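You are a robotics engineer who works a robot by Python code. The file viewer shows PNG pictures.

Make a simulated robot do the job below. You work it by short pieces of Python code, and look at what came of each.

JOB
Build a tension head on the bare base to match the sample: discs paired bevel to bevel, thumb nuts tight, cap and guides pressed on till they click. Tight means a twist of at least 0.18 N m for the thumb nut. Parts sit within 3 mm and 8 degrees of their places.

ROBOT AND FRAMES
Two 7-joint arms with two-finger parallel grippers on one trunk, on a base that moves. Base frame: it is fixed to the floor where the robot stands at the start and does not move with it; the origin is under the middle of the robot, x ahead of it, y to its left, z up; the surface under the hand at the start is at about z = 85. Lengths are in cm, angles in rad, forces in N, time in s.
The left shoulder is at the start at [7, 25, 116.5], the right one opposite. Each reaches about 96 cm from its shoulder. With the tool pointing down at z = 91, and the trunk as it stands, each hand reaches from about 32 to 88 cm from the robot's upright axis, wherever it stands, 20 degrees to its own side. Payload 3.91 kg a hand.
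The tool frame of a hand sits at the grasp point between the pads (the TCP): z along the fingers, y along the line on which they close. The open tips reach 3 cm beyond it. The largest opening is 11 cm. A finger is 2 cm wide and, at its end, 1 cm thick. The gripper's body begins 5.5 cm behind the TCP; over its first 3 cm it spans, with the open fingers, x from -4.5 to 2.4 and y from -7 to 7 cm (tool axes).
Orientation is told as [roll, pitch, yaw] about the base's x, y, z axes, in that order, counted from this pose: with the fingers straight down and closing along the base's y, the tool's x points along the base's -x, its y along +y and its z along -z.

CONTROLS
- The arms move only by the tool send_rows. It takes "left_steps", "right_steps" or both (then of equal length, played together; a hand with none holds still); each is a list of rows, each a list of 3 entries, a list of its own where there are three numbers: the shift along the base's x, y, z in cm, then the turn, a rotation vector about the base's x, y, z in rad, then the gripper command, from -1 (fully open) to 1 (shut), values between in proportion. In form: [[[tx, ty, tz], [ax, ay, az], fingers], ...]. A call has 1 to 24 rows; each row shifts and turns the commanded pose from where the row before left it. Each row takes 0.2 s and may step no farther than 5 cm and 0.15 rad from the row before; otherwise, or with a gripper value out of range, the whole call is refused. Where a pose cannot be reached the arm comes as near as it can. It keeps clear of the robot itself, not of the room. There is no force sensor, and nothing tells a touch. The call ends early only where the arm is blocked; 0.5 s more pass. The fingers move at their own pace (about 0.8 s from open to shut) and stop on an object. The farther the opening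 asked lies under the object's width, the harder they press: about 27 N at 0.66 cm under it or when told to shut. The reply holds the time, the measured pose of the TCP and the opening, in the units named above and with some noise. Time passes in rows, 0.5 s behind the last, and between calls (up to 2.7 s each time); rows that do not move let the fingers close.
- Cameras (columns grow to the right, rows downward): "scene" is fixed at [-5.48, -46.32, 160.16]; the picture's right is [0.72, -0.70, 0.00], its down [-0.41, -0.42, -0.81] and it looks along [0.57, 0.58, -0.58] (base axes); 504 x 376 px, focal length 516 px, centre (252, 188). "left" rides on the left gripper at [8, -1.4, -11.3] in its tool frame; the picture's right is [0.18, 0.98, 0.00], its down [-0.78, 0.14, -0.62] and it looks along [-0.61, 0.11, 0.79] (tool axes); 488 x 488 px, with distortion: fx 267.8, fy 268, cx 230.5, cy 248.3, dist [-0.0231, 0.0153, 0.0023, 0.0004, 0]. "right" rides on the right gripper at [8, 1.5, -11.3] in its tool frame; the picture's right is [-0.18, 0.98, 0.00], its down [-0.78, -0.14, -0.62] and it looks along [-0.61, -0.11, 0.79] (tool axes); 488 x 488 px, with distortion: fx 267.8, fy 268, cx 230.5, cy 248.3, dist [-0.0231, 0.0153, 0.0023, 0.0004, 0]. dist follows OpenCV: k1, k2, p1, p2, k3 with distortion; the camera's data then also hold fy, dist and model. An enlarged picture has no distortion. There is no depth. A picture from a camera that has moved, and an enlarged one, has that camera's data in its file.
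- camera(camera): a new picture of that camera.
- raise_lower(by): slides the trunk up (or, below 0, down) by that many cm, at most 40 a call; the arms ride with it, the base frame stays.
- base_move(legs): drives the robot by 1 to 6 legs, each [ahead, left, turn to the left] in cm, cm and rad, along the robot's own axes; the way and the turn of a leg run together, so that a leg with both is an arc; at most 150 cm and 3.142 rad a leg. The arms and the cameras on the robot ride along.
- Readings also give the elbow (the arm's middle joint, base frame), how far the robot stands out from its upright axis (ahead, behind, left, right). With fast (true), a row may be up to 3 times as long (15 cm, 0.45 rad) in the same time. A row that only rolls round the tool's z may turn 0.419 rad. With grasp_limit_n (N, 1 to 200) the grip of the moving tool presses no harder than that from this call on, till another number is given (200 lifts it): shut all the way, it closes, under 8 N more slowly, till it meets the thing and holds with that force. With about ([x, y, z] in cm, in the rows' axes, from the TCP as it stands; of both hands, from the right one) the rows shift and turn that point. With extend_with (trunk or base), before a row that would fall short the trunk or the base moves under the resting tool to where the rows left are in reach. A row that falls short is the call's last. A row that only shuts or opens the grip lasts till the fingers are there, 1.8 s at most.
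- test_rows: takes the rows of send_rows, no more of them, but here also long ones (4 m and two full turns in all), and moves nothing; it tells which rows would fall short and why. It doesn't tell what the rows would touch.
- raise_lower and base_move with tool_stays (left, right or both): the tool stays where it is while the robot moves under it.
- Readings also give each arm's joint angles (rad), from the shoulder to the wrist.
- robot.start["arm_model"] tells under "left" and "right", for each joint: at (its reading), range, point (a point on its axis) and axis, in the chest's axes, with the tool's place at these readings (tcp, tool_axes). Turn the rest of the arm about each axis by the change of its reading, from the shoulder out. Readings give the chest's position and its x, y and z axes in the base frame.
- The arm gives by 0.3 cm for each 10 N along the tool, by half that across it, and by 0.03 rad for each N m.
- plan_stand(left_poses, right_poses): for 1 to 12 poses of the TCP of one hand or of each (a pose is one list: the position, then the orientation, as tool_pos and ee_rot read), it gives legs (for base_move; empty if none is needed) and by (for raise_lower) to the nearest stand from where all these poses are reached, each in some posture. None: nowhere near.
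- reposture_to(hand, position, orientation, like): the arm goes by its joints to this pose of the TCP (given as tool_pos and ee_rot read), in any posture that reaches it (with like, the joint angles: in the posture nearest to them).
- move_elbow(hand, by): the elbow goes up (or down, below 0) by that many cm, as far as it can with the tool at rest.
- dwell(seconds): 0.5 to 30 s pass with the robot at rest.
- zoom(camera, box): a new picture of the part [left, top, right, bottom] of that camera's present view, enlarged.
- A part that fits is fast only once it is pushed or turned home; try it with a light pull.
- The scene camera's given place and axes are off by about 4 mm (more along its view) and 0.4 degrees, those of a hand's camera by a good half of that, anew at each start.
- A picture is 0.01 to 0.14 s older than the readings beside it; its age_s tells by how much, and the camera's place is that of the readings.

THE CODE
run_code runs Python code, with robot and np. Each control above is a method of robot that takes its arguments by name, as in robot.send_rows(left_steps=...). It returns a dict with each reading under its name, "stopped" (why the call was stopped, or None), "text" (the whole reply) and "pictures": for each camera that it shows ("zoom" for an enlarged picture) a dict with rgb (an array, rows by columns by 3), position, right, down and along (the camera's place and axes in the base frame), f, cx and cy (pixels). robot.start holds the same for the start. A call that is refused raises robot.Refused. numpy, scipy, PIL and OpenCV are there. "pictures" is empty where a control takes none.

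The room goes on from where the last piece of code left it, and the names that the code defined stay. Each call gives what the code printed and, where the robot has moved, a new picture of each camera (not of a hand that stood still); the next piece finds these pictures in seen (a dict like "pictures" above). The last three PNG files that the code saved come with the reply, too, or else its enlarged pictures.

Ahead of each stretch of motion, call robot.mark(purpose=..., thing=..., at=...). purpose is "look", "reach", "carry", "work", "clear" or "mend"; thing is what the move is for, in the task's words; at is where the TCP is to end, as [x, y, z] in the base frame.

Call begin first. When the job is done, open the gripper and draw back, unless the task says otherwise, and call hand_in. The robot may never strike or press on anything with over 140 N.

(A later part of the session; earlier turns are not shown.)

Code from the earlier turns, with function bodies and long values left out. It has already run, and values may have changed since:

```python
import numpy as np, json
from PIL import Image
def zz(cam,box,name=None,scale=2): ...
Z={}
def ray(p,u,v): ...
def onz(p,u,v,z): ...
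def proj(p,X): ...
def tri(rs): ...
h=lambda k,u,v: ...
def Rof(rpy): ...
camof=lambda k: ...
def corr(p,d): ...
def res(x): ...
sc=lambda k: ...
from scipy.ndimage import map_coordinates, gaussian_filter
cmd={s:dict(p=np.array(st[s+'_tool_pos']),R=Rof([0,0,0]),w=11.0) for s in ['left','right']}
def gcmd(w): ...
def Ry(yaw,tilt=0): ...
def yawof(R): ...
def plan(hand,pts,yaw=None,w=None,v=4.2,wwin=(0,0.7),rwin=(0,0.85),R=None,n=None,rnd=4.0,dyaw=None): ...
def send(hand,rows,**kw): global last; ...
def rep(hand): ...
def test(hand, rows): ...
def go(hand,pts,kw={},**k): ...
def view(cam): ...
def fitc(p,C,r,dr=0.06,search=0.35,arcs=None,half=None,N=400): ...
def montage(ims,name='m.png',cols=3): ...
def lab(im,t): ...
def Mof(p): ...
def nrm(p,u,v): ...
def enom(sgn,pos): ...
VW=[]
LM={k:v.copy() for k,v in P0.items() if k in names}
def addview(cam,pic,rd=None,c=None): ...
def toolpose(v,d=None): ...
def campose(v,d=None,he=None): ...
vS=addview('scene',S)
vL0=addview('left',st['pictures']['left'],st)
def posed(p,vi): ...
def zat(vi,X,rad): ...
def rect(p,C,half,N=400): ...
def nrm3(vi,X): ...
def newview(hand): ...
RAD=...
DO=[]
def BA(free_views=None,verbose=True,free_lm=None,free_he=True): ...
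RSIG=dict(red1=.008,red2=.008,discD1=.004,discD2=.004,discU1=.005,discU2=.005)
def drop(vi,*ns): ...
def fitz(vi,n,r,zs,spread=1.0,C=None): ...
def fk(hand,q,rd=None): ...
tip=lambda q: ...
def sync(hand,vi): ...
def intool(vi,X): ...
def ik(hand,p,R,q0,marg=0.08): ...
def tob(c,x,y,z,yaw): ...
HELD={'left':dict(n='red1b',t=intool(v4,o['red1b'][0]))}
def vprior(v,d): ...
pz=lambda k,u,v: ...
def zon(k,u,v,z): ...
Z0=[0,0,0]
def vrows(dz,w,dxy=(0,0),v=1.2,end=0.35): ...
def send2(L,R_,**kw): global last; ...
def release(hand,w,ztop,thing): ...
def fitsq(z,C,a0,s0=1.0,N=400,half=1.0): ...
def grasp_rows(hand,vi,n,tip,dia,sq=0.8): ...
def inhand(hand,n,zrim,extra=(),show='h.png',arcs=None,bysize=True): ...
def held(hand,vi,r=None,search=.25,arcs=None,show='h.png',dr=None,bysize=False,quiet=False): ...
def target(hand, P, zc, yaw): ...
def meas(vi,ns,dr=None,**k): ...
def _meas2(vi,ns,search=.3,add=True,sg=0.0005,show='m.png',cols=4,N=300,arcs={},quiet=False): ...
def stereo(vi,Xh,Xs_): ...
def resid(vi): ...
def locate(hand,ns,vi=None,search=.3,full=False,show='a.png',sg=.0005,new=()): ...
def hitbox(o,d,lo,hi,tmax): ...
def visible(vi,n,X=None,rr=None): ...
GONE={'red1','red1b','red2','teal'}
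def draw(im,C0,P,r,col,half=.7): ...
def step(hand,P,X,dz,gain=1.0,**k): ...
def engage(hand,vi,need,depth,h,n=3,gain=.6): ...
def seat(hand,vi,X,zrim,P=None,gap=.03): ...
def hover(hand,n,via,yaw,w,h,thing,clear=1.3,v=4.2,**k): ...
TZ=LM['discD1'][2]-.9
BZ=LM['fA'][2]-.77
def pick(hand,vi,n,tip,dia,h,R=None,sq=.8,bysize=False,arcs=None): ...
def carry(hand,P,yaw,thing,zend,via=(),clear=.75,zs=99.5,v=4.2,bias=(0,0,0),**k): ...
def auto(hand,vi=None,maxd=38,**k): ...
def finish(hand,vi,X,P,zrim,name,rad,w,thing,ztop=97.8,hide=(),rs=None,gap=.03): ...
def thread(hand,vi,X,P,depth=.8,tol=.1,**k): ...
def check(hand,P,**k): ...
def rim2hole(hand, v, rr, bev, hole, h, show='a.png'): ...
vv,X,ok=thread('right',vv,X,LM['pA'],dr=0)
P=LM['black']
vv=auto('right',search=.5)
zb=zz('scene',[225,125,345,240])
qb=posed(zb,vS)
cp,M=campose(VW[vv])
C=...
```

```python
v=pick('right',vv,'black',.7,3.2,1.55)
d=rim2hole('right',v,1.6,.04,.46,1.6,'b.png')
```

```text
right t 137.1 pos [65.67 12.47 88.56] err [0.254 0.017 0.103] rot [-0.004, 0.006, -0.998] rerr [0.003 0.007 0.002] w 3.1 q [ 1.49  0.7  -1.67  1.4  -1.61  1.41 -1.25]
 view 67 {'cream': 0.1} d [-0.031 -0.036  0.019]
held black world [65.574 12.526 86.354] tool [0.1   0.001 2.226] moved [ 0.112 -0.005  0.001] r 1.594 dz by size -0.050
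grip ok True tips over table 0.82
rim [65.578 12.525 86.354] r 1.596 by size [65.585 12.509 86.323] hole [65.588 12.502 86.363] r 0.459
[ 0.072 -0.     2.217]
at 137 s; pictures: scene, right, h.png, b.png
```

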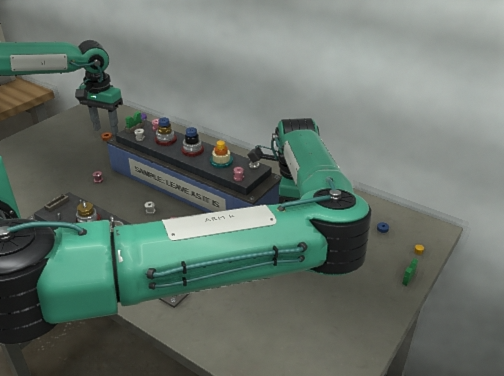

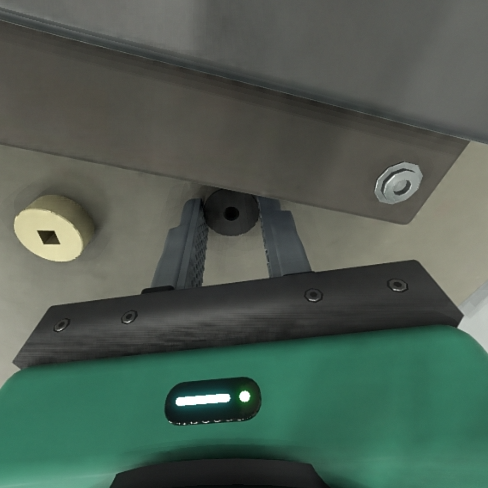

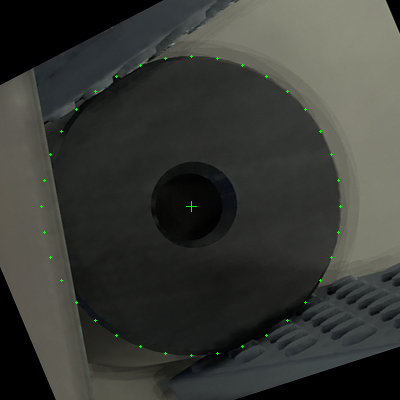

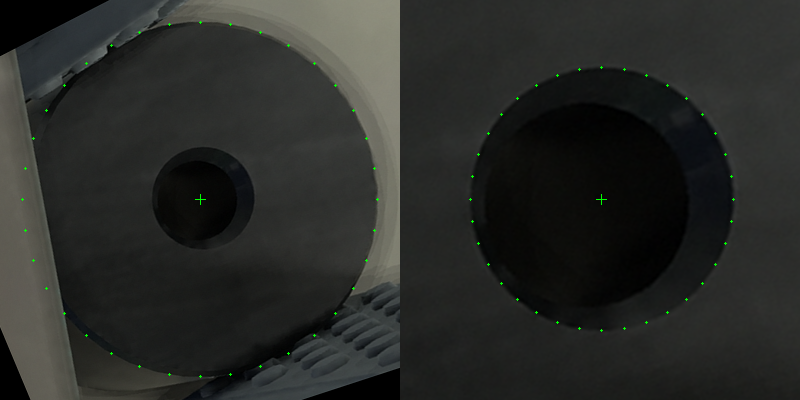

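```python
P=LM['pB']; tg=target('right',P,P[2]+.75+1.6,0.0)+[.05,.05,0]; p=cmd['right']['p']
robot.mark(purpose='carry',thing='black spacer',at=[33.2,33.3,94.2])
go('right',[[p[0],p[1]-2.5,101],[49,8,101],[tg[0]+.2,tg[1]-.3,101],tg],yaw=0.0,rnd=5,rwin=(.2,.8))
vv,X=check('right',P,dr=0)
vv,X,ok=thread('right',vv,X,P,dr=0); print(ok)
```

```text
right t 141.5 pos [33.28 33.14 97.79] err [-0.085 -0.163  0.019] rot [0.0, 0.005, 0.004] rerr [-0.     0.005  0.004] w 3.09 q [ 1.64  0.37 -1.62  2.14 -1.53  1.52 -1.2 ]
 view 68 {'pA': 1.1, 'tC': 0.3, 'b2A': 1.1} d [ 0.004  0.075 -0.02 ]
held holeT world [33.205 33.214 95.553] tool [ 0.069 -0.001  2.217] moved [-0.003 -0.001 -0.   ] r 0.460 dz by size 0.000
off [ 0.038  0.039 -2.349]
right t 142.4 pos [33.41 33.21 97.33] err [ 0.018 -0.121  0.059] rot [0.0, 0.005, 0.004] rerr [-0.     0.005  0.004] w 3.09 q [ 1.63  0.37 -1.63  2.14 -1.54  1.51 -1.19]
 view 69 {'pA': 1.0, 'tC': 0.3, 'b2A': 1.0} d [-0.102  0.061 -0.05 ]
  asked [ 0.027  0.027 -0.499] got [ 0.024  0.055 -0.489] off [ 0.015 -0.016 -1.86 ] slip [ 0.001 -0.001  0.   ]
right t 143.6 pos [33.39 33.35 96.11] err [ 0.075  0.087 -0.11 ] rot [-0.002, 0.005, 0.004] rerr [-0.002  0.005  0.004] w 3.09 q [ 1.62  0.36 -1.64  2.13 -1.57  1.5  -1.19]
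 view 70 {'pA': 0.9, 'tC': 0.3, 'b2A': 0.9} d [-0.063 -0.017  0.04 ]
held holeT world [33.246 33.326 93.933] tool [ 0.069 -0.002  2.217] moved [ 0.    -0.001  0.   ] r 0.460 dz by size 0.000
off [-0.003 -0.073 -0.729] short -0.07
True
at 144 s; pictures: scene, right, a.png, h.png
```

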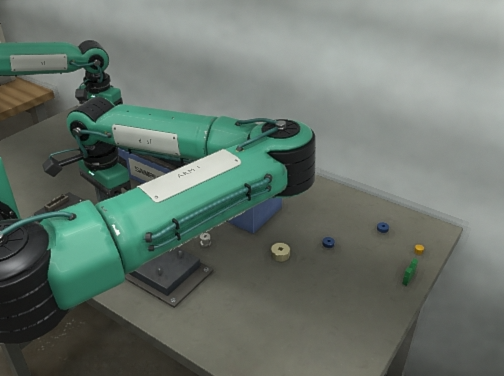

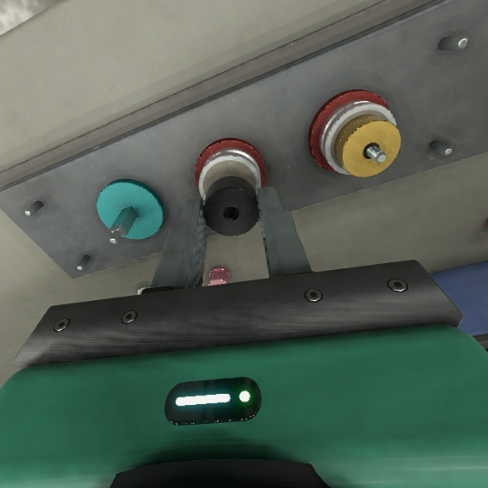

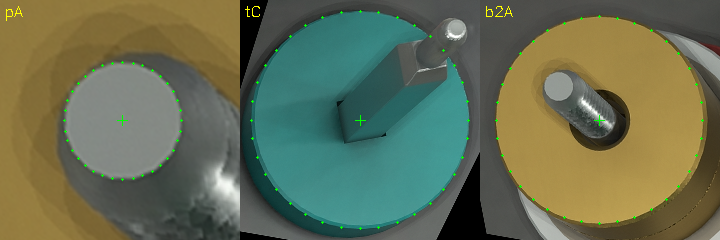

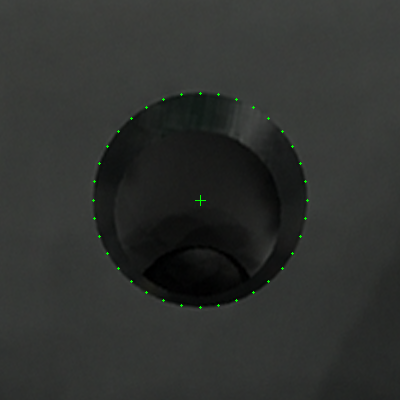

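```python
v=finish('right',vv,X,LM['pB'],BZ+4.2,'sB',1.57,4.4,'black spacer',hide=['dB'],gap=0,ztop=97.5)
assert abs(LM['sB'][2]-BZ-4.2)<.15
hover('right','nut1',[[35.5,27,100],[48,10,99.5]],0.0,4.0,1.4,'thumb nut')
vv=auto('right',search=.5); print(toolpose(VW[vv])[0],LM['nut1'],LM['SnutA'],LM['SnutB'],LM['SpinkR'])
z=zat(vv,LM['nut1']-[0,0,.5],2.2); Image.fromarray(z['rgb']).resize((976,976)).save('b.png')
```

```text
right t 144.6 pos [33.28 33.25 94.41] err [-0.046 -0.046  0.225] rot [0.001, 0.004, 0.004] rerr [0.001 0.004 0.004] w 3.09 q [ 1.59  0.36 -1.67  2.13 -1.61  1.48 -1.19]
right t 146.1 pos [33.34 33.25 97.54] err [ 0.014 -0.046  0.04 ] rot [0.0, 0.005, 0.004] rerr [-0.     0.005  0.004] w 4.39 q [ 1.65  0.37 -1.63  2.13 -1.52  1.51 -1.2 ]
 view 71 {'pA': 0.9, 'pB': 0.3, 'tC': 0.4, 'b2A': 1.0} d [-0.046 -0.039  0.004]
sB d [-0.054 -0.012  0.   ] r 1.595
placed sB [33.198 33.239 91.948] vs [33.243 33.253 91.968]
right t 150.2 pos [65.68  1.98 90.57] err [0.058 0.222 0.113] rot [-0.003, 0.0, 0.007] rerr [-0.003 -0.     0.007] w 3.96 q [ 1.53  0.9  -1.68  1.45 -1.58  1.43 -2.41]
 view 72 {'nut1': 0.3} d [-0.04  -0.112 -0.029]
[65.64   1.868 90.541] [65.622  1.758 86.139] [ 57.249  46.276 101.472] [ 58.788  37.936 101.449] [58.677 22.175 97.994]
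at 150 s; pictures: scene, right, n.png, a.png, b.png
```

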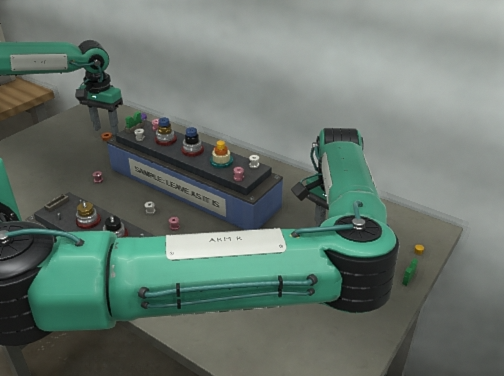

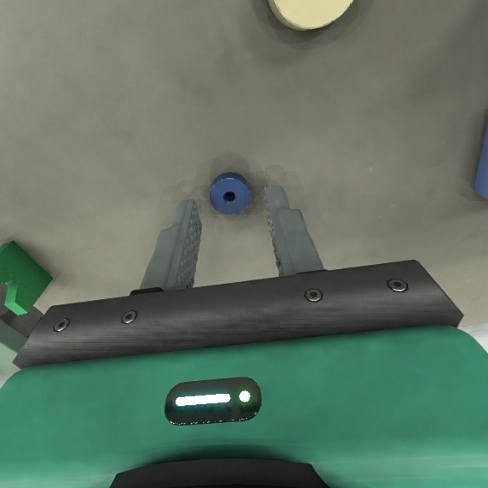

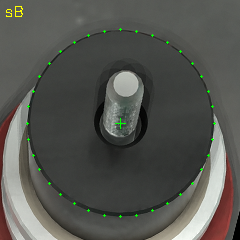

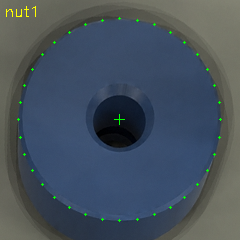

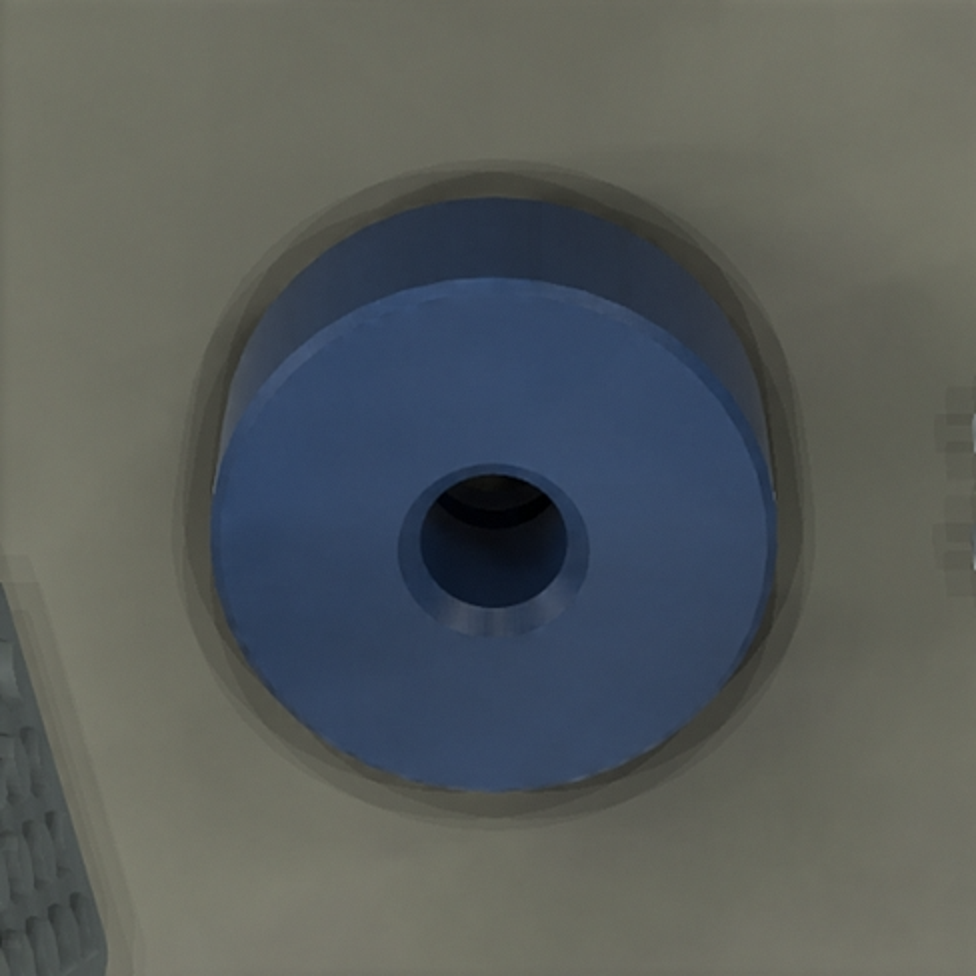

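```python
v=pick('right',vv,'nut1',.3,2.6,1.36)
d=rim2hole('right',v,1.3,.04,.44,1.4,'b.png')
P=LM['pA']
for y1 in [1.5,1.3]:
    tg=target('right',P,P[2]+.75+1.4,y1); p=cmd['right']['p']
    rows=plan('right',[[p[0],p[1],100],[48,10,100.5],[tg[0]+.2,tg[1]-.3,100.5],tg],yaw=y1,rnd=5,rwin=(.15,.85))
    m=[];k=3
    for i in range(0,len(rows),k):
        ch=rows[i:i+k]; m.append([np.sum([c[0] for c in ch],0).tolist(),np.sum([c[1] for c in ch],0).tolist(),ch[-1][2]])
    m+=[[[0,0,-1.6],Z0,m[-1][2]]]+[[Z0,[0,0,-.4],m[-1][2]]]*14
    print(y1,len(m),robot.test_rows(right_steps=m)['text'])
```

```text
right t 151.9 pos [65.61  1.62 88.16] err [-0.012 -0.138  0.103] rot [-0.004, 0.002, 0.007] rerr [-0.004  0.002  0.007] w 2.47 q [ 1.5   0.89 -1.68  1.44 -1.6   1.4  -2.41]
held nut1 world [65.604  1.651 86.139] tool [0.008 0.01  1.972] moved [0.011 0.002 0.   ] r 1.295 dz by size -0.054
grip ok True tips over table 0.35
rim [65.604  1.652 86.139] r 1.294 by size [65.64   1.645 86.079] hole [65.68   1.65  86.119] r 0.417
[-0.067  0.009  1.992]
1.5 22 every row is in reach
1.3 22 every row is in reach
at 152 s; pictures: scene, right, h.png, b.png
```

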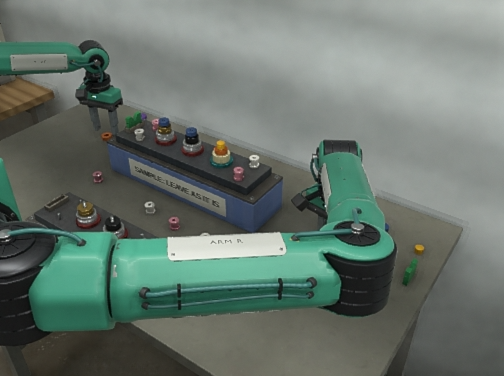

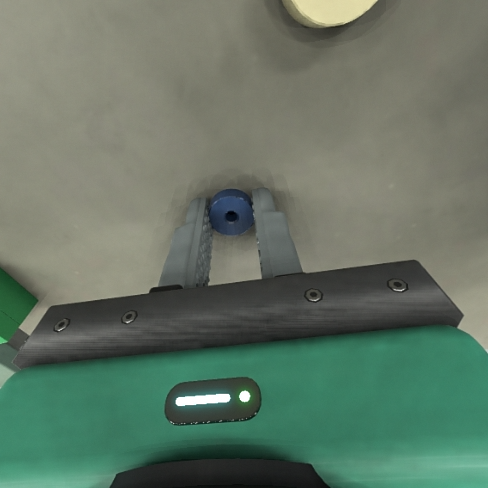

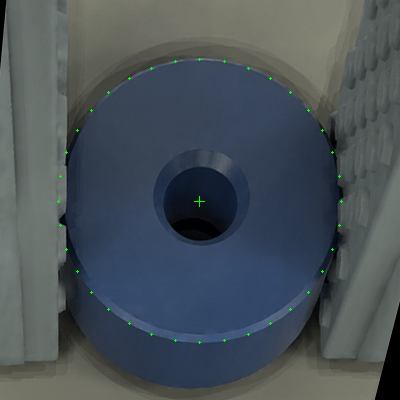

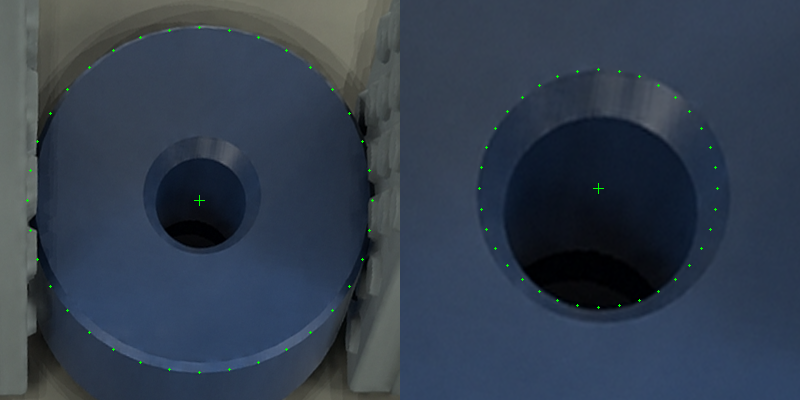

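```python
def nut_inhand(v,ztop):
    p,R=toolpose(VW[v]); cp=campose(VW[v])[0]; C=p+R@HELD['right']['t']; C=cp+(C-cp)*(ztop-cp[2])/(C[2]-cp[2]); z=zat(v,C,1.7)
    X1,r1,i1=fitc(z,C-[0,0,.1],.34,dr=.015,search=.1,N=400,half=.7); X2,r2,i2=fitc(z,X1+[0,0,.1],.44,dr=0,search=.02,N=400,half=.7); X3,r3,i3=fitc(z,X1+[0,0,.1],1.24,dr=.02,search=.025,N=400,half=1.5)
    print(X1,r1,X2,X3,r3); montage([i1,i2,i3],'b.png')
    RAD['bore']=r1; HELD['right']=dict(n='bore',t=intool(v,X1),h=1.3,R=1.3); print(HELD['right']['t'])
nut_inhand(v,86.14)
tg=target('right',P,P[2]+.75+1.3,1.5); p=cmd['right']['p']
robot.mark(purpose='carry',thing='thumb nut',at=[31.7,41.6,95.6])
go('right',[[p[0],p[1],100],[48,10,100.5],[tg[0]+.2,tg[1]-.3,100.5],tg+[.05,.05,0]],yaw=1.5,rnd=5,rwin=(.15,.85))
vv,X=check('right',P,dr=0)
```

```text
[65.639  1.635 86.04 ] 0.3396309127101721 [65.64   1.635 86.14 ] [65.65   1.634 86.14 ] 1.2609938581850508
[-0.027 -0.006  2.071]
right t 156.9 pos [31.76 41.28 96.96] err [ 0.022 -0.366 -0.368] rot [0.004, 0.002, 1.504] rerr [-0.002  0.004  0.004] w 2.46 q [ 1.62  0.15 -1.62  1.97 -1.54  1.52 -2.64]
 view 74 {'pB': 0.8, 'white2': 1.1, 'sB': 0.5} d [0.108 0.059 0.111]
held bore world [31.87  41.362 95.   ] tool [-0.026 -0.005  2.071] moved [0.001 0.001 0.   ] r 0.340 dz by size 0.000
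off [-0.174  0.26  -1.793]
at 157 s; pictures: scene, right, b.png, a.png, h.png
```

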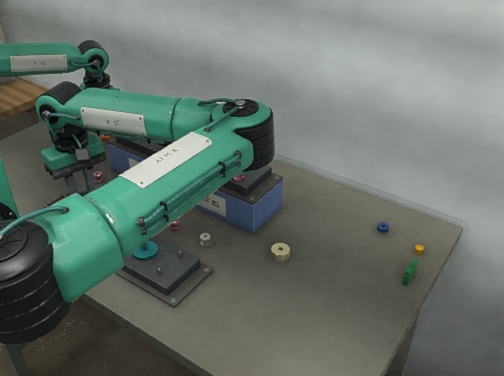

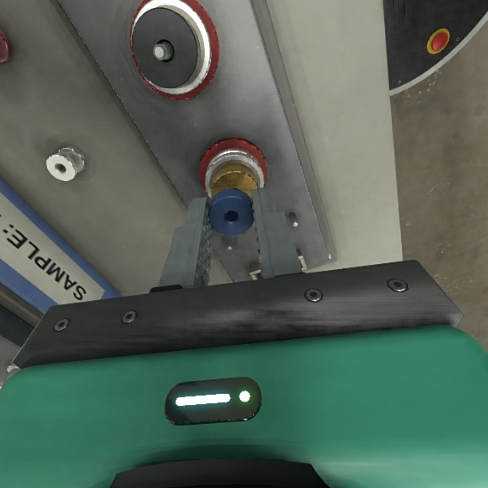

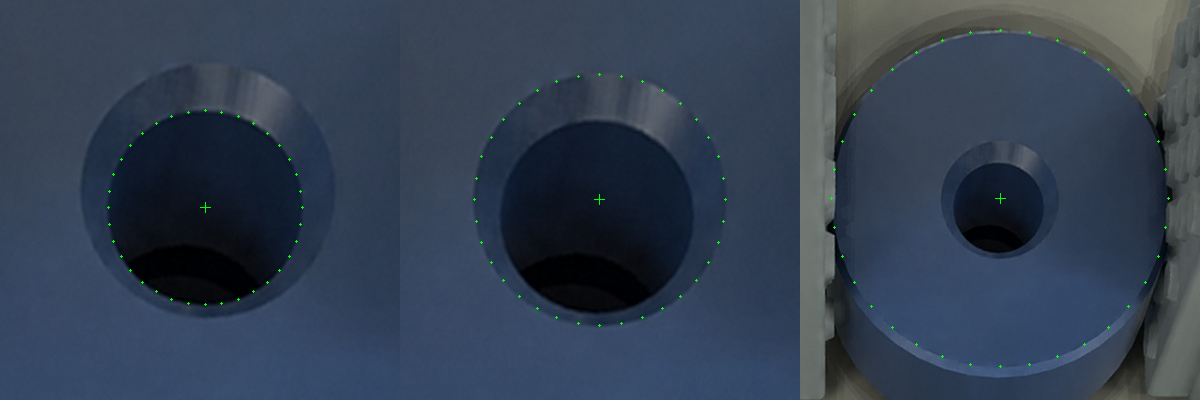

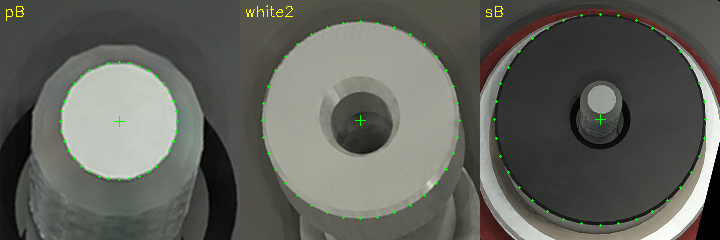

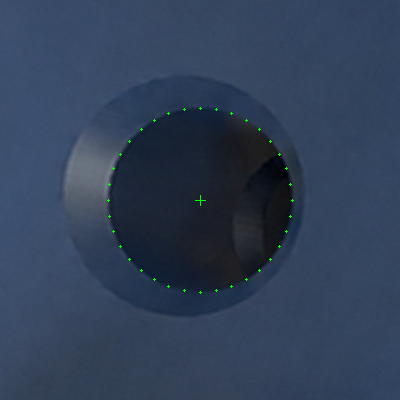

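```python
o=meas(vv,['fA','fB','b2A','kNL'],search=.12,add=False,show='a.png',arcs={'fA':[(-np.pi+.1,-.1)],'b2A':[(-np.pi+.5,-.5)]})
RSIG['sB']=.01; RAD['sB']=1.597
GONE.discard('fB')
_auto2=auto
def auto(hand,vi=None,felt=None,**k):
    vi=_auto2(hand,vi,**k)
    f=felt or FELT
    if f:
        a=np.arctan2(*(campose(VW[vi])[0]-LM[f])[[1,0]])
        meas(vi,[f],search=.08,dr=0,show=None,quiet=True,arcs={f:[(a-1.45,a+1.45)]},sg=.001)
        BA(free_views=[vi],free_lm=[],free_he=False,verbose=False); print('  with',f,{k:round(v,1) for k,v in resid(vi).items()})
    return vi
FELT='fA'
auto('right',vv,show=None); X,t=held('right',vv,dr=0,show=None); print(P-X)
```

```text
fA d [ 0.003 -0.023  0.   ] r 2.594
fB d [-0.071  0.026  0.   ] r 2.543
b2A d [-0.014  0.006  0.   ] r 1.555
kNL d [-0.067  0.033  0.   ] r 0.197
 view 74 {'pB': 0.8, 'fB': 0.6, 'white2': 1.1, 'sB': 1.0} d [0.107 0.06  0.106]
  with fA {'pB': 0.8, 'fB': 0.8, 'white2': 1.0, 'sB': 1.0, 'fA': 0.6}
held bore world [31.869 41.361 95.003] tool [-0.025 -0.006  2.071] moved [ 0.001 -0.     0.   ] r 0.340 dz by size 0.000
[-0.173  0.26  -1.796]
at 157 s; pictures: a.png
```

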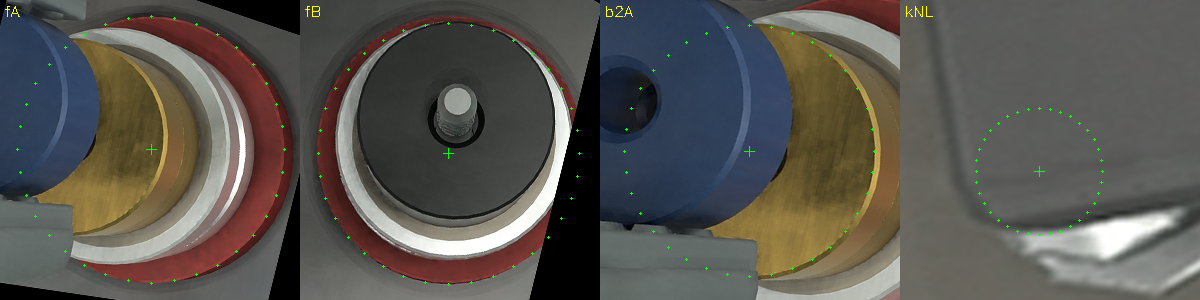

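```python
GONE.add('fB')
vv,X,ok=thread('right',vv,X,P,depth=.55,tol=.08,dr=0); print(ok,'depth',P[2]-(X[2]-1.3))
```

```text
right t 157.6 pos [31.65 41.81 96.81] err [ 0.033 -0.018 -0.271] rot [0.004, 0.002, 1.504] rerr [-0.002  0.004  0.004] w 2.46 q [ 1.62  0.14 -1.62  1.96 -1.54  1.52 -2.64]
 view 75 {'pB': 1.0, 'white2': 0.6, 'sB': 0.8} d [ 0.013 -0.183  0.028]
  with fA {'pB': 1.0, 'white2': 0.5, 'sB': 0.8, 'fA': 0.3}
  asked [-0.121  0.182 -0.246] got [-0.206  0.288 -0.232] off [ 0.033 -0.027 -1.564] slip [-0.  0.  0.]
right t 158.6 pos [31.53 41.81 96.29] err [-0.15   0.196  0.262] rot [0.005, 0.004, 1.504] rerr [-0.004  0.005  0.004] w 2.46 q [ 1.61  0.13 -1.63  1.96 -1.55  1.51 -2.64]
 drop sB 2.5
 view 76 {'pB': 0.4, 'white2': 0.7} d [ 0.132 -0.031  0.103]
  with fA {'pB': 0.4, 'white2': 0.7, 'fA': 0.4}
held bore world [31.661 41.801 94.326] tool [-0.026 -0.006  2.071] moved [-0.001 -0.    -0.   ] r 0.340 dz by size -0.000
off [ 0.035 -0.179 -1.119] short 0.37
False depth 0.18132593920253726
at 159 s; pictures: scene, right, h.png
```

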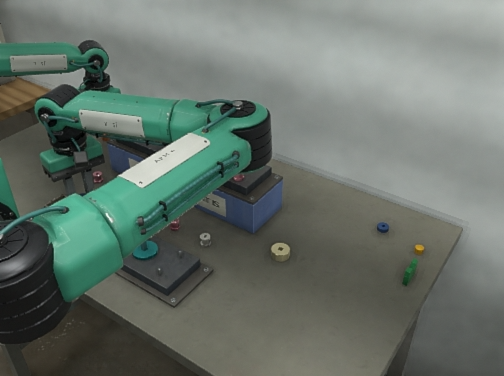

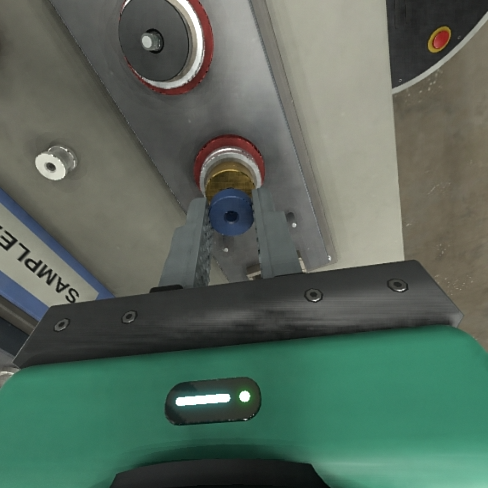

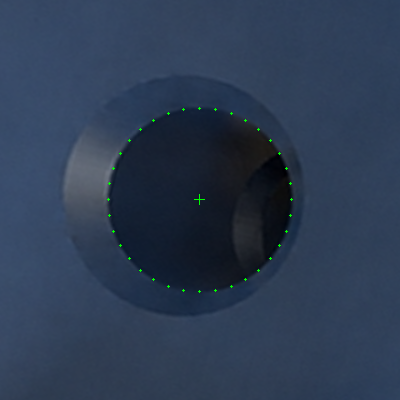

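```python
o=meas(vv,['pB','sB','white2','fA','b2A','pink1'],search=.15,dr=.03,add=False,show='a.png',cols=3,arcs={'fA':[(-np.pi+.1,-.1)],'b2A':[(-np.pi+.5,-.5)]})
print([ (o_[1],round(o_[2],2)) for o_ in DO if o_[0] in (74,75,76)],[campose(VW[i])[0] for i in (74,75,76)])
zz('scene',[60,180,120,225],'b.png')
z=zat(vv,X-[0,0,1],2.6); Image.fromarray(z['rgb']).resize((976,976)).save('c.png')
```

```text
pB d [-0.001  0.002  0.   ] r 0.198
sB d [ 0.005 -0.     0.   ] r 1.596
white2 d [-0.001 -0.007  0.   ] r 1.099
fA d [-0.002 -0.004  0.   ] r 2.600
b2A d [-0.014  0.02   0.   ] r 1.554
pink1 not in view
[('fB', np.float64(19.52)), ('sB', np.float64(16.17)), ('sB', np.float64(15.92))] [array([ 30.052,  33.751, 108.081]), array([ 29.857,  34.044, 107.854]), array([ 29.865,  34.201, 107.412])]
at 159 s; pictures: a.png, b.png, c.png
```

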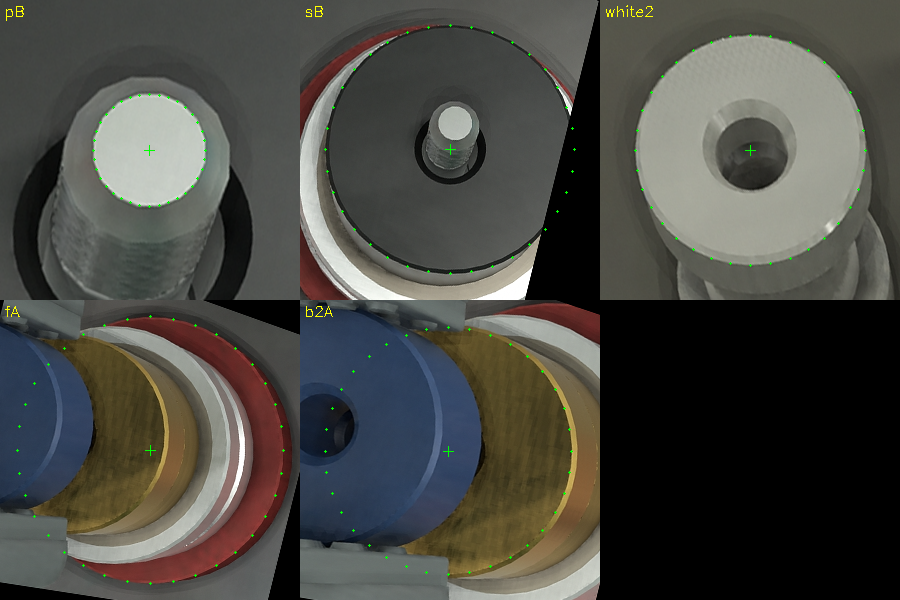

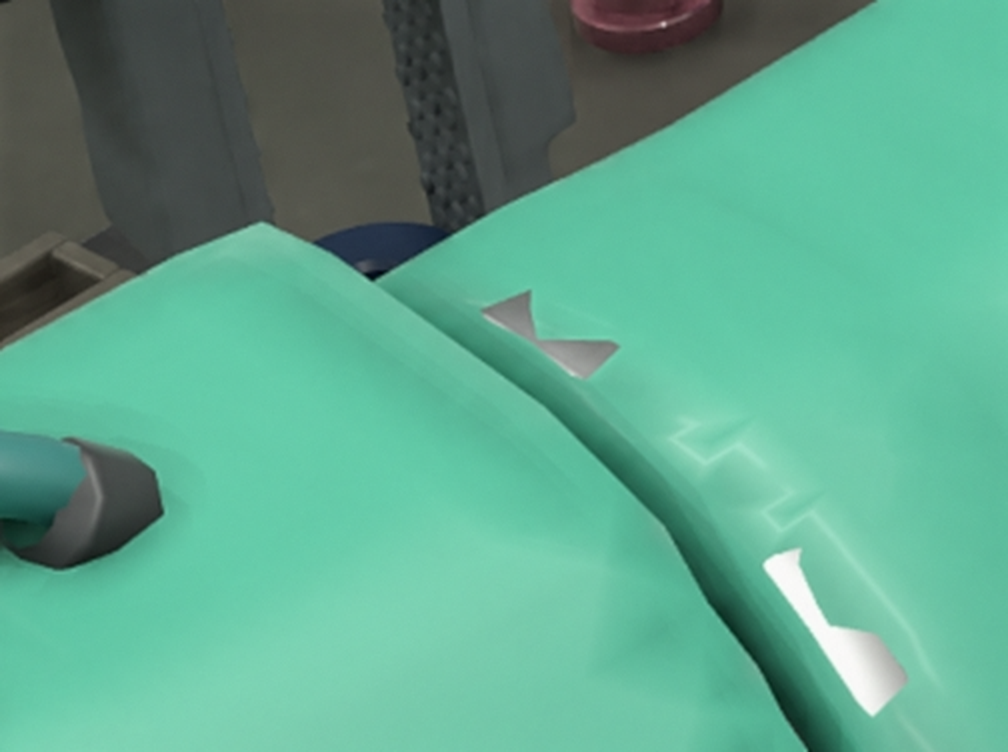

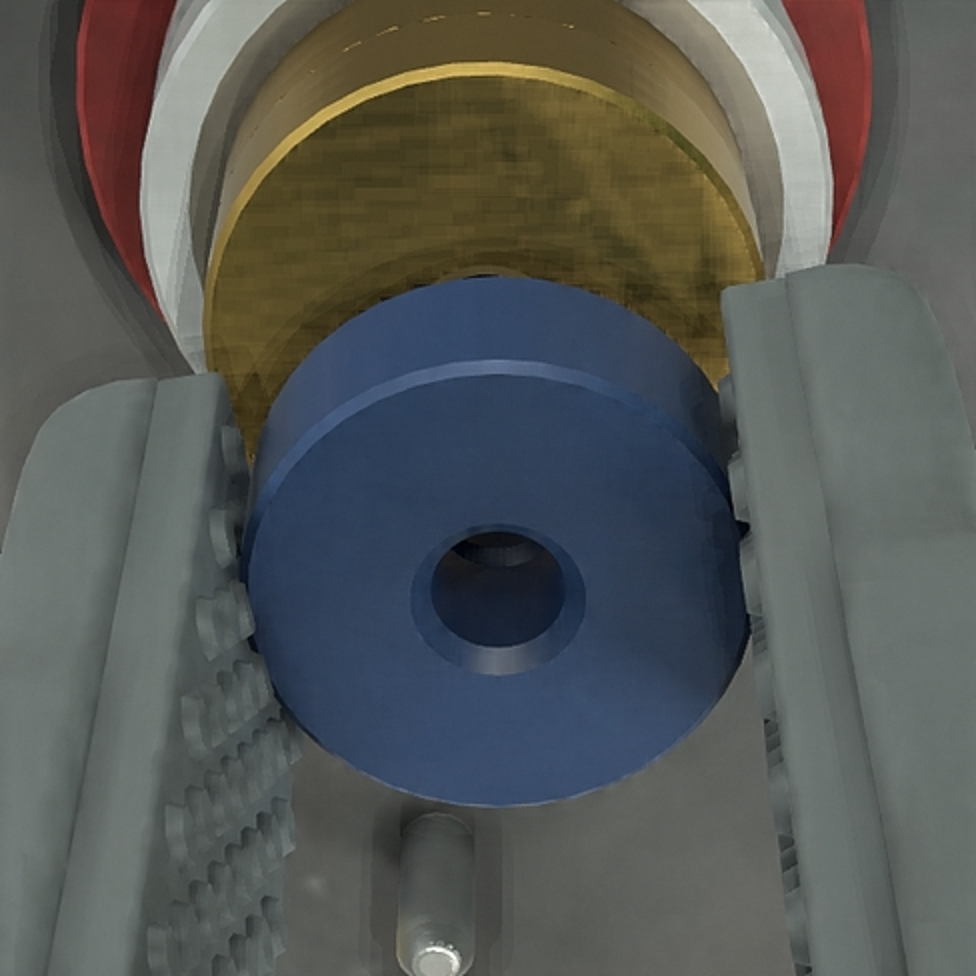

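```python
RSIG.pop('sB'); DO[:]=[o_ for o_ in DO if o_[1]!='sB']
vv,X=step('right',P,X,-.12,gain=.85,dr=0); print('depth',P[2]-(X[2]-1.3))
```

```text
right t 159.4 pos [31.69 41.65 96.03] err [-0.019  0.188  0.122] rot [0.004, 0.002, 1.504] rerr [-0.002  0.004  0.004] w 2.46 q [ 1.61  0.14 -1.63  1.96 -1.56  1.51 -2.64]
 view 77 {'pB': 1.1, 'white2': 1.0, 'sB': 0.9} d [-0.027  0.049  0.089]
  with fA {'pB': 1.1, 'white2': 1.0, 'sB': 0.8, 'fA': 0.4}
  asked [ 0.03  -0.152 -0.12 ] got [ 0.002 -0.079 -0.269] off [ 0.033 -0.1   -0.85 ] slip [-0.    -0.001 -0.   ]
depth 0.45021253285526086
at 159 s; pictures: scene, 993_zoom.png, 994_zoom.png, 995_zoom.png
```

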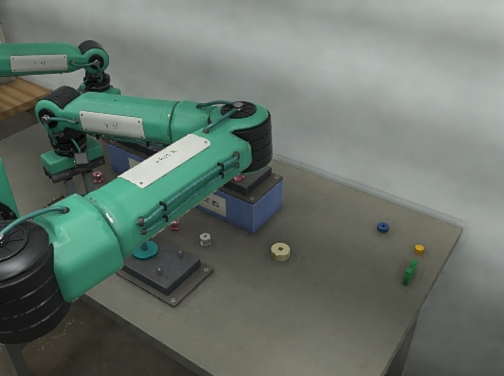

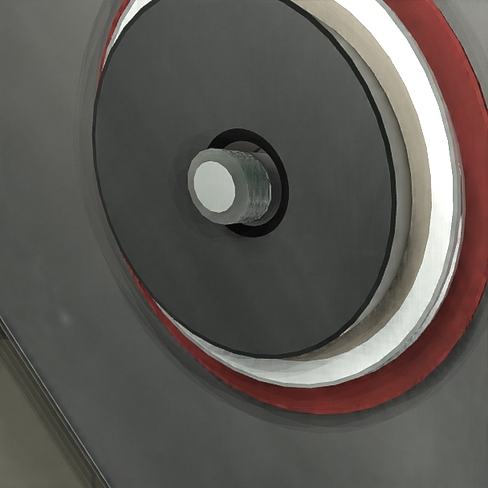

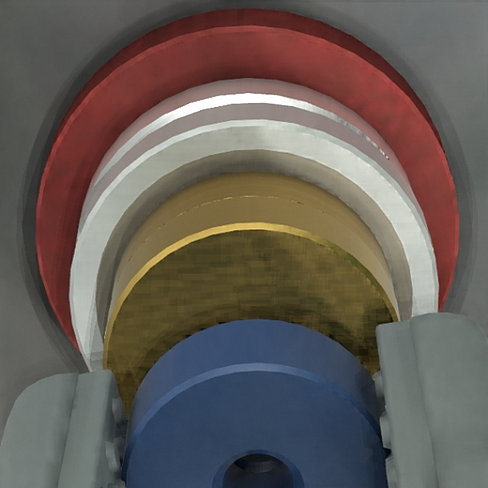

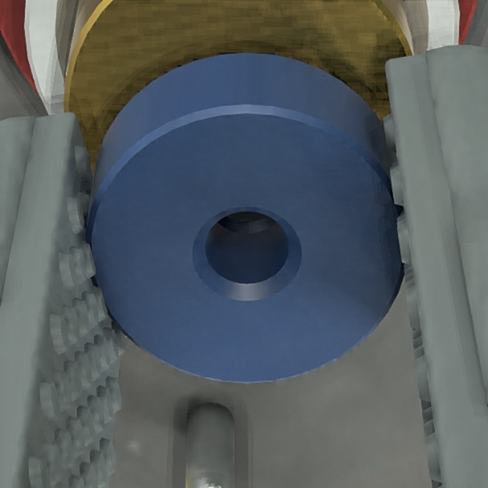

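```python
vv,X=step('right',P,X,-.4,gain=.6,dr=0); print('depth',P[2]-(X[2]-1.3))
```

```text
right t 160.1 pos [31.72 41.71 95.76] err [-0.009  0.308  0.252] rot [0.002, 0.002, 1.504] rerr [-0.002  0.002  0.004] w 2.46 q [ 1.61  0.14 -1.64  1.96 -1.57  1.5  -2.64]
 view 78 {'pB': 0.9, 'white2': 0.6, 'sB': 0.7} d [-0.03  -0.053 -0.068]
  with fA {'pB': 0.9, 'white2': 0.6, 'sB': 0.6, 'fA': 0.3}
  asked [ 0.02 -0.06 -0.4 ] got [ 0.028 -0.053 -0.431] off [ 0.005 -0.047 -0.419] slip [0.011 0.001 0.   ]
depth 0.8811589865799334
at 160 s; pictures: scene, right, 1004_zoom.png, 1005_zoom.png, 1006_zoom.png
```

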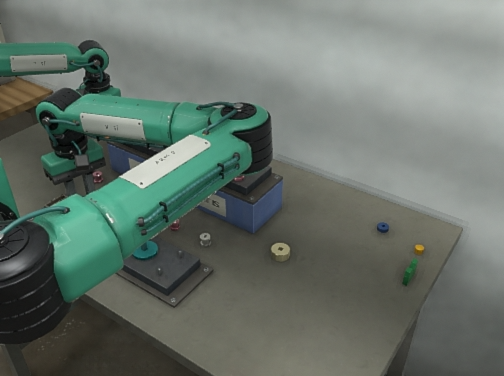

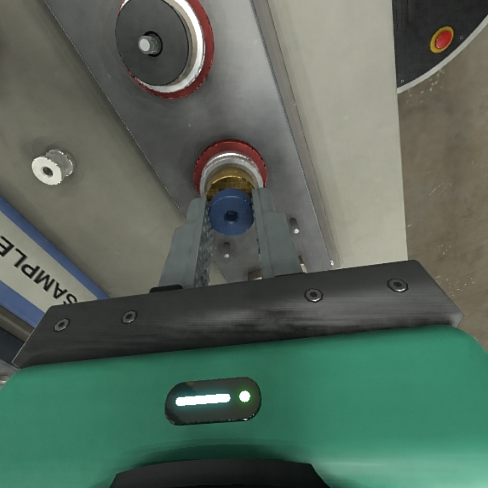

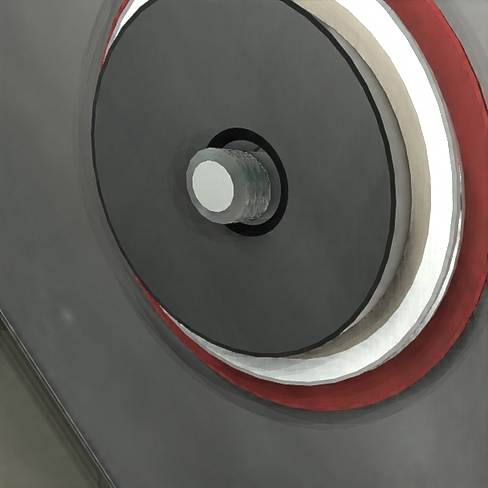

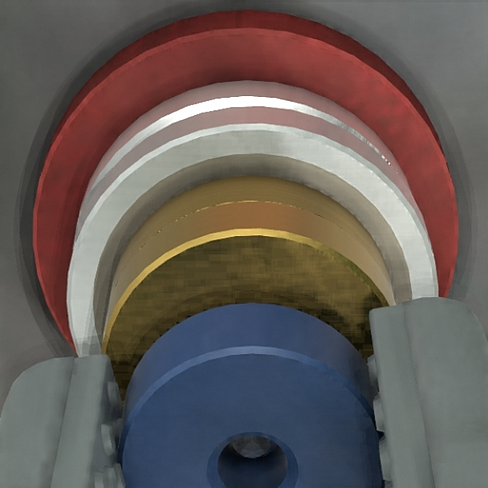

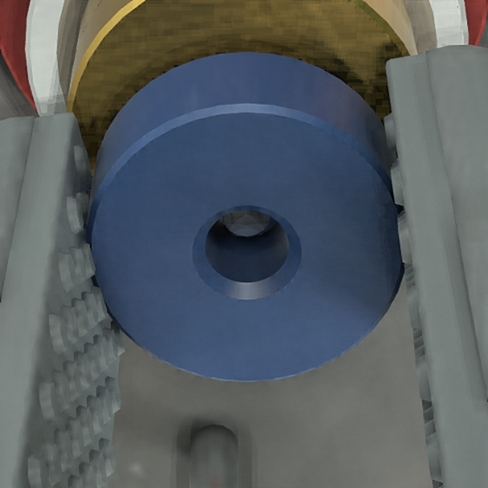

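```python
robot.mark(purpose='work',thing='thumb nut',at=[31.7,41.6,95.3])
def twist(hand,ang,dz=0,per=.3):
    g=gcmd(cmd[hand]['w']); n=int(np.ceil(abs(ang)/per)); rows=[[Z0,[0,0,ang/n],g] for i in range(n)]
    if dz: rows=[[[0,0,dz],Z0,g]]+rows
    r=send(hand,rows); print([l for l in r['text'].split('\n') if 'allow' in l]); return r
Xl=X.copy(); sync('right',vv)
twist('right',-2.4,-.15)
vv=auto('right',show='a.png'); X,t=held('right',vv,dr=0); print('off',P-X,'depth',P[2]-(X[2]-1.3))
```

```text
right t 162.3 pos [31.65 41.61 95.62] err [-0.04  -0.047  0.073] rot [-0.003, -0.004, -0.899] rerr [-0.005 -0.     0.001] w 2.42 q [ 1.58  0.14 -1.64  1.96 -1.58  1.5  -0.24]
["right joints allow a turn about the tool's z of: [3.142, -2.618]"]
 view 79 {} d [ 0.016 -0.002 -0.005]
  with fA {'fA': 0.3}
held bore world [31.709 41.577 93.553] tool [-0.018 -0.005  2.071] moved [ 0.008  0.    -0.   ] r 0.340 dz by size 0.000
off [-0.012  0.044 -0.347] depth 0.9534473930901726
at 162 s; pictures: scene, right, h.png
```

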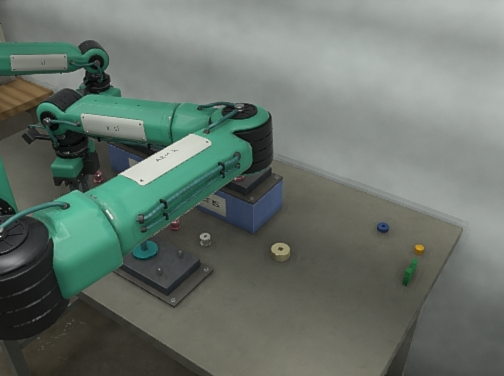

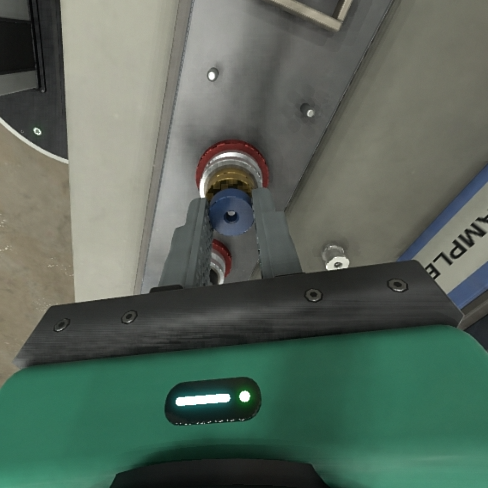

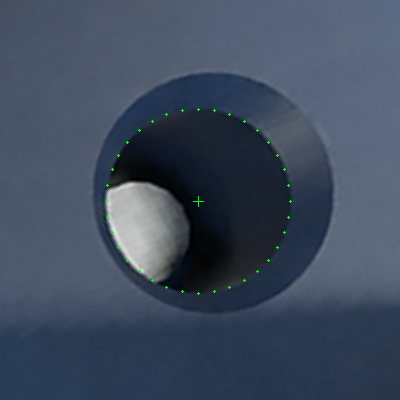

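```python
def tipdepth(vi,X,show='b.png'):
    # post tip seen through the bore: depth of the tip under the bore's rim
    cp=campose(VW[vi])[0]; z=zat(vi,X,.8); u=(cp-X)[:2]; tn=np.linalg.norm(u)/(cp[2]-X[2]); u/=np.linalg.norm(u); a=np.arctan2(-u[1],-u[0])
    Xt,r_,im=fitc(z,X+np.r_[u*.16,0],.195,dr=0,search=.17,N=400,half=.6,arcs=[(a-1.5,a+1.5)])
    d=(Xt-X)[:2]; along=d@u; print('tip along %.3f across %.3f -> depth %.3f'%(along,np.cross(u,d),1.3-along/tn)); Image.fromarray(im).save(show); return 1.3-along/tn
tipdepth(vv,X,'a.png')
twist('right',-3.0,-.22)
vv=auto('right',show=None); X,t=held('right',vv,dr=0,show=None); print('off',P-X,'depth',P[2]-(X[2]-1.3)); tipdepth(vv,X)
```

```text
tip along 0.259 across -0.002 -> depth 0.872
right t 165.0 pos [31.63 41.55 95.54] err [-0.06  -0.107  0.213] rot [0.002, -0.002, 2.382] rerr [-0.     0.003 -0.001] w 2.42 q [ 1.56  0.14 -1.61  1.96 -1.6   1.53  2.76]
["right joints allow a turn about the tool's z of: [0.175, -5.76]"]
 drop pB 2.8
 view 80 {'pB': 1.5, 'pink2': 1.7, 'sB': 2.3} d [ 0.06   0.085 -0.008]
  with fA {'pB': 1.5, 'pink2': 1.5, 'sB': 2.4, 'fA': 0.8}
held bore world [31.652 41.673 93.466] tool [-0.048 -0.003  2.071] moved [-0.023  0.002  0.   ] r 0.340 dz by size 0.000
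off [ 0.044 -0.051 -0.259] depth 1.0406044040801277
tip along 0.230 across 0.001 -> depth 0.921
at 165 s; pictures: scene, right, a.png, b.png
```

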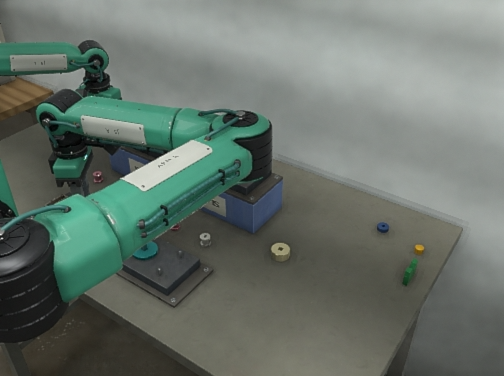

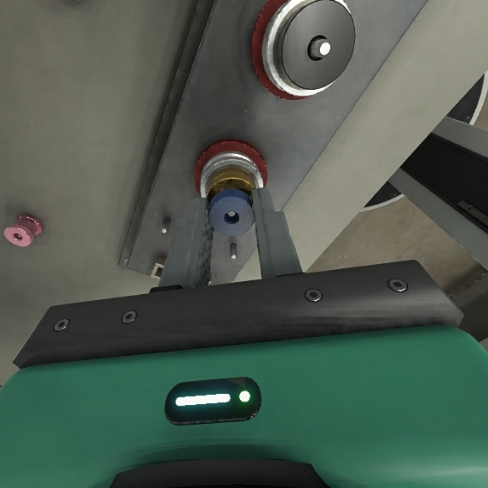

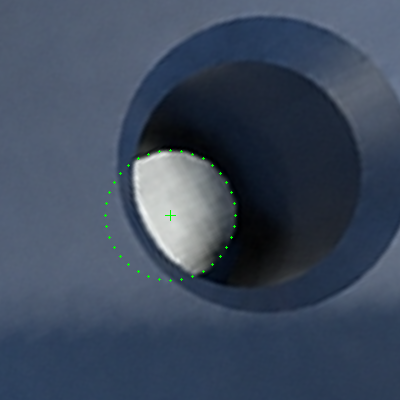

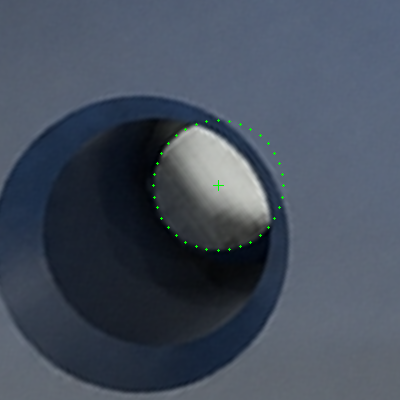

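```python
def scanz(z,C,r,zs,side=0,spread=1.0,top=6):
    q=posed(z,z['vi']); f=np.log(z['rgb'].astype(float)+20); gy=[gaussian_filter(f[...,i],1,order=(1,0)) for i in range(3)]; gx=[gaussian_filter(f[...,i],1,order=(0,1)) for i in range(3)]
    a=np.arctan2(*(q['position']-C)[[1,0]])+side*np.pi; th=a+np.linspace(-spread,spread,60); S_=[]
    for zz_ in zs:
        uv=proj(q,np.stack([C[0]+r*np.cos(th),C[1]+r*np.sin(th),zz_+0*th],1))-.5; t=np.gradient(uv,axis=0); t/=np.linalg.norm(t,axis=1)[:,None]
        g=sum((map_coordinates(gx[i],uv.T[::-1],order=1)*t[:,1]-map_coordinates(gy[i],uv.T[::-1],order=1)*t[:,0])**2 for i in range(3)); S_.append((g**.25).mean())
    S_=np.array(S_); pk=[i for i in range(1,len(zs)-1) if S_[i]>S_[i-1] and S_[i]>=S_[i+1]]; pk=sorted(sorted(pk,key=lambda i:-S_[i])[:top])
    return [(round(float(zs[i]),2),round(float(S_[i]),2)) for i in pk]
for k in ['s1','s2','s3']: Z[k]['vi']=vS
for n in ['SnutA','SnutB']:
    C=LM[n]; print(n,C)
    print(' nut near',scanz(Z['s1'],C,1.3,np.arange(100,102,.01),top=3),'far',scanz(Z['s1'],C,1.28,np.arange(101,102,.01),1,top=2))
    print(' r1.6 near',scanz(Z['s1'],C,1.6,np.arange(98,100.4,.01),top=4)); print(' felt near',scanz(Z['s1'],C,2.6,np.arange(95.4,96.9,.01),top=2))
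Z['l2']['vi']=vL0
for n in ['SnutA','SnutB']:
    Xb,rb,i1=fitc(Z['l2'],LM[n]-[0,0,.1],.34,dr=.0,search=.1,half=.7); Xt,rt,i2=fitc(Z['l2'],Xb,.2,dr=0,search=.12,half=.7)
    cp=campose(VW[vL0])[0]; u=(cp-Xb)[:2]; tn=np.linalg.norm(u)/(cp[2]-Xb[2]); u/=np.linalg.norm(u); print(n,'tip depth',1.3-((Xt-Xb)[:2]@u)/tn,tn)
    montage([i1,i2],n+'.png')
```

```text
SnutA [ 57.249  46.276 101.472]
 nut near [(100.18, 0.25), (100.51, 0.53), (101.42, 0.37)] far [(101.44, 0.61), (101.87, 0.08)]
 r1.6 near [(99.18, 0.5), (99.3, 0.51), (100.0, 0.6), (100.12, 0.73)]
 felt near [(95.84, 0.4), (96.56, 0.46)]
SnutB [ 58.788  37.936 101.449]
 nut near [(100.5, 0.66), (101.41, 0.37), (101.51, 0.22)] far [(101.43, 0.6), (101.83, 0.08)]
 r1.6 near [(98.06, 0.47), (98.16, 0.52), (98.49, 0.62), (100.1, 0.53)]
 felt near [(95.84, 0.4), (96.55, 0.47)]
SnutA tip depth 1.1458107609639314 0.5812253485325778
SnutB tip depth 1.1462812684344883 0.33700559650509737
at 165 s; pictures: SnutA.png, SnutB.png
```

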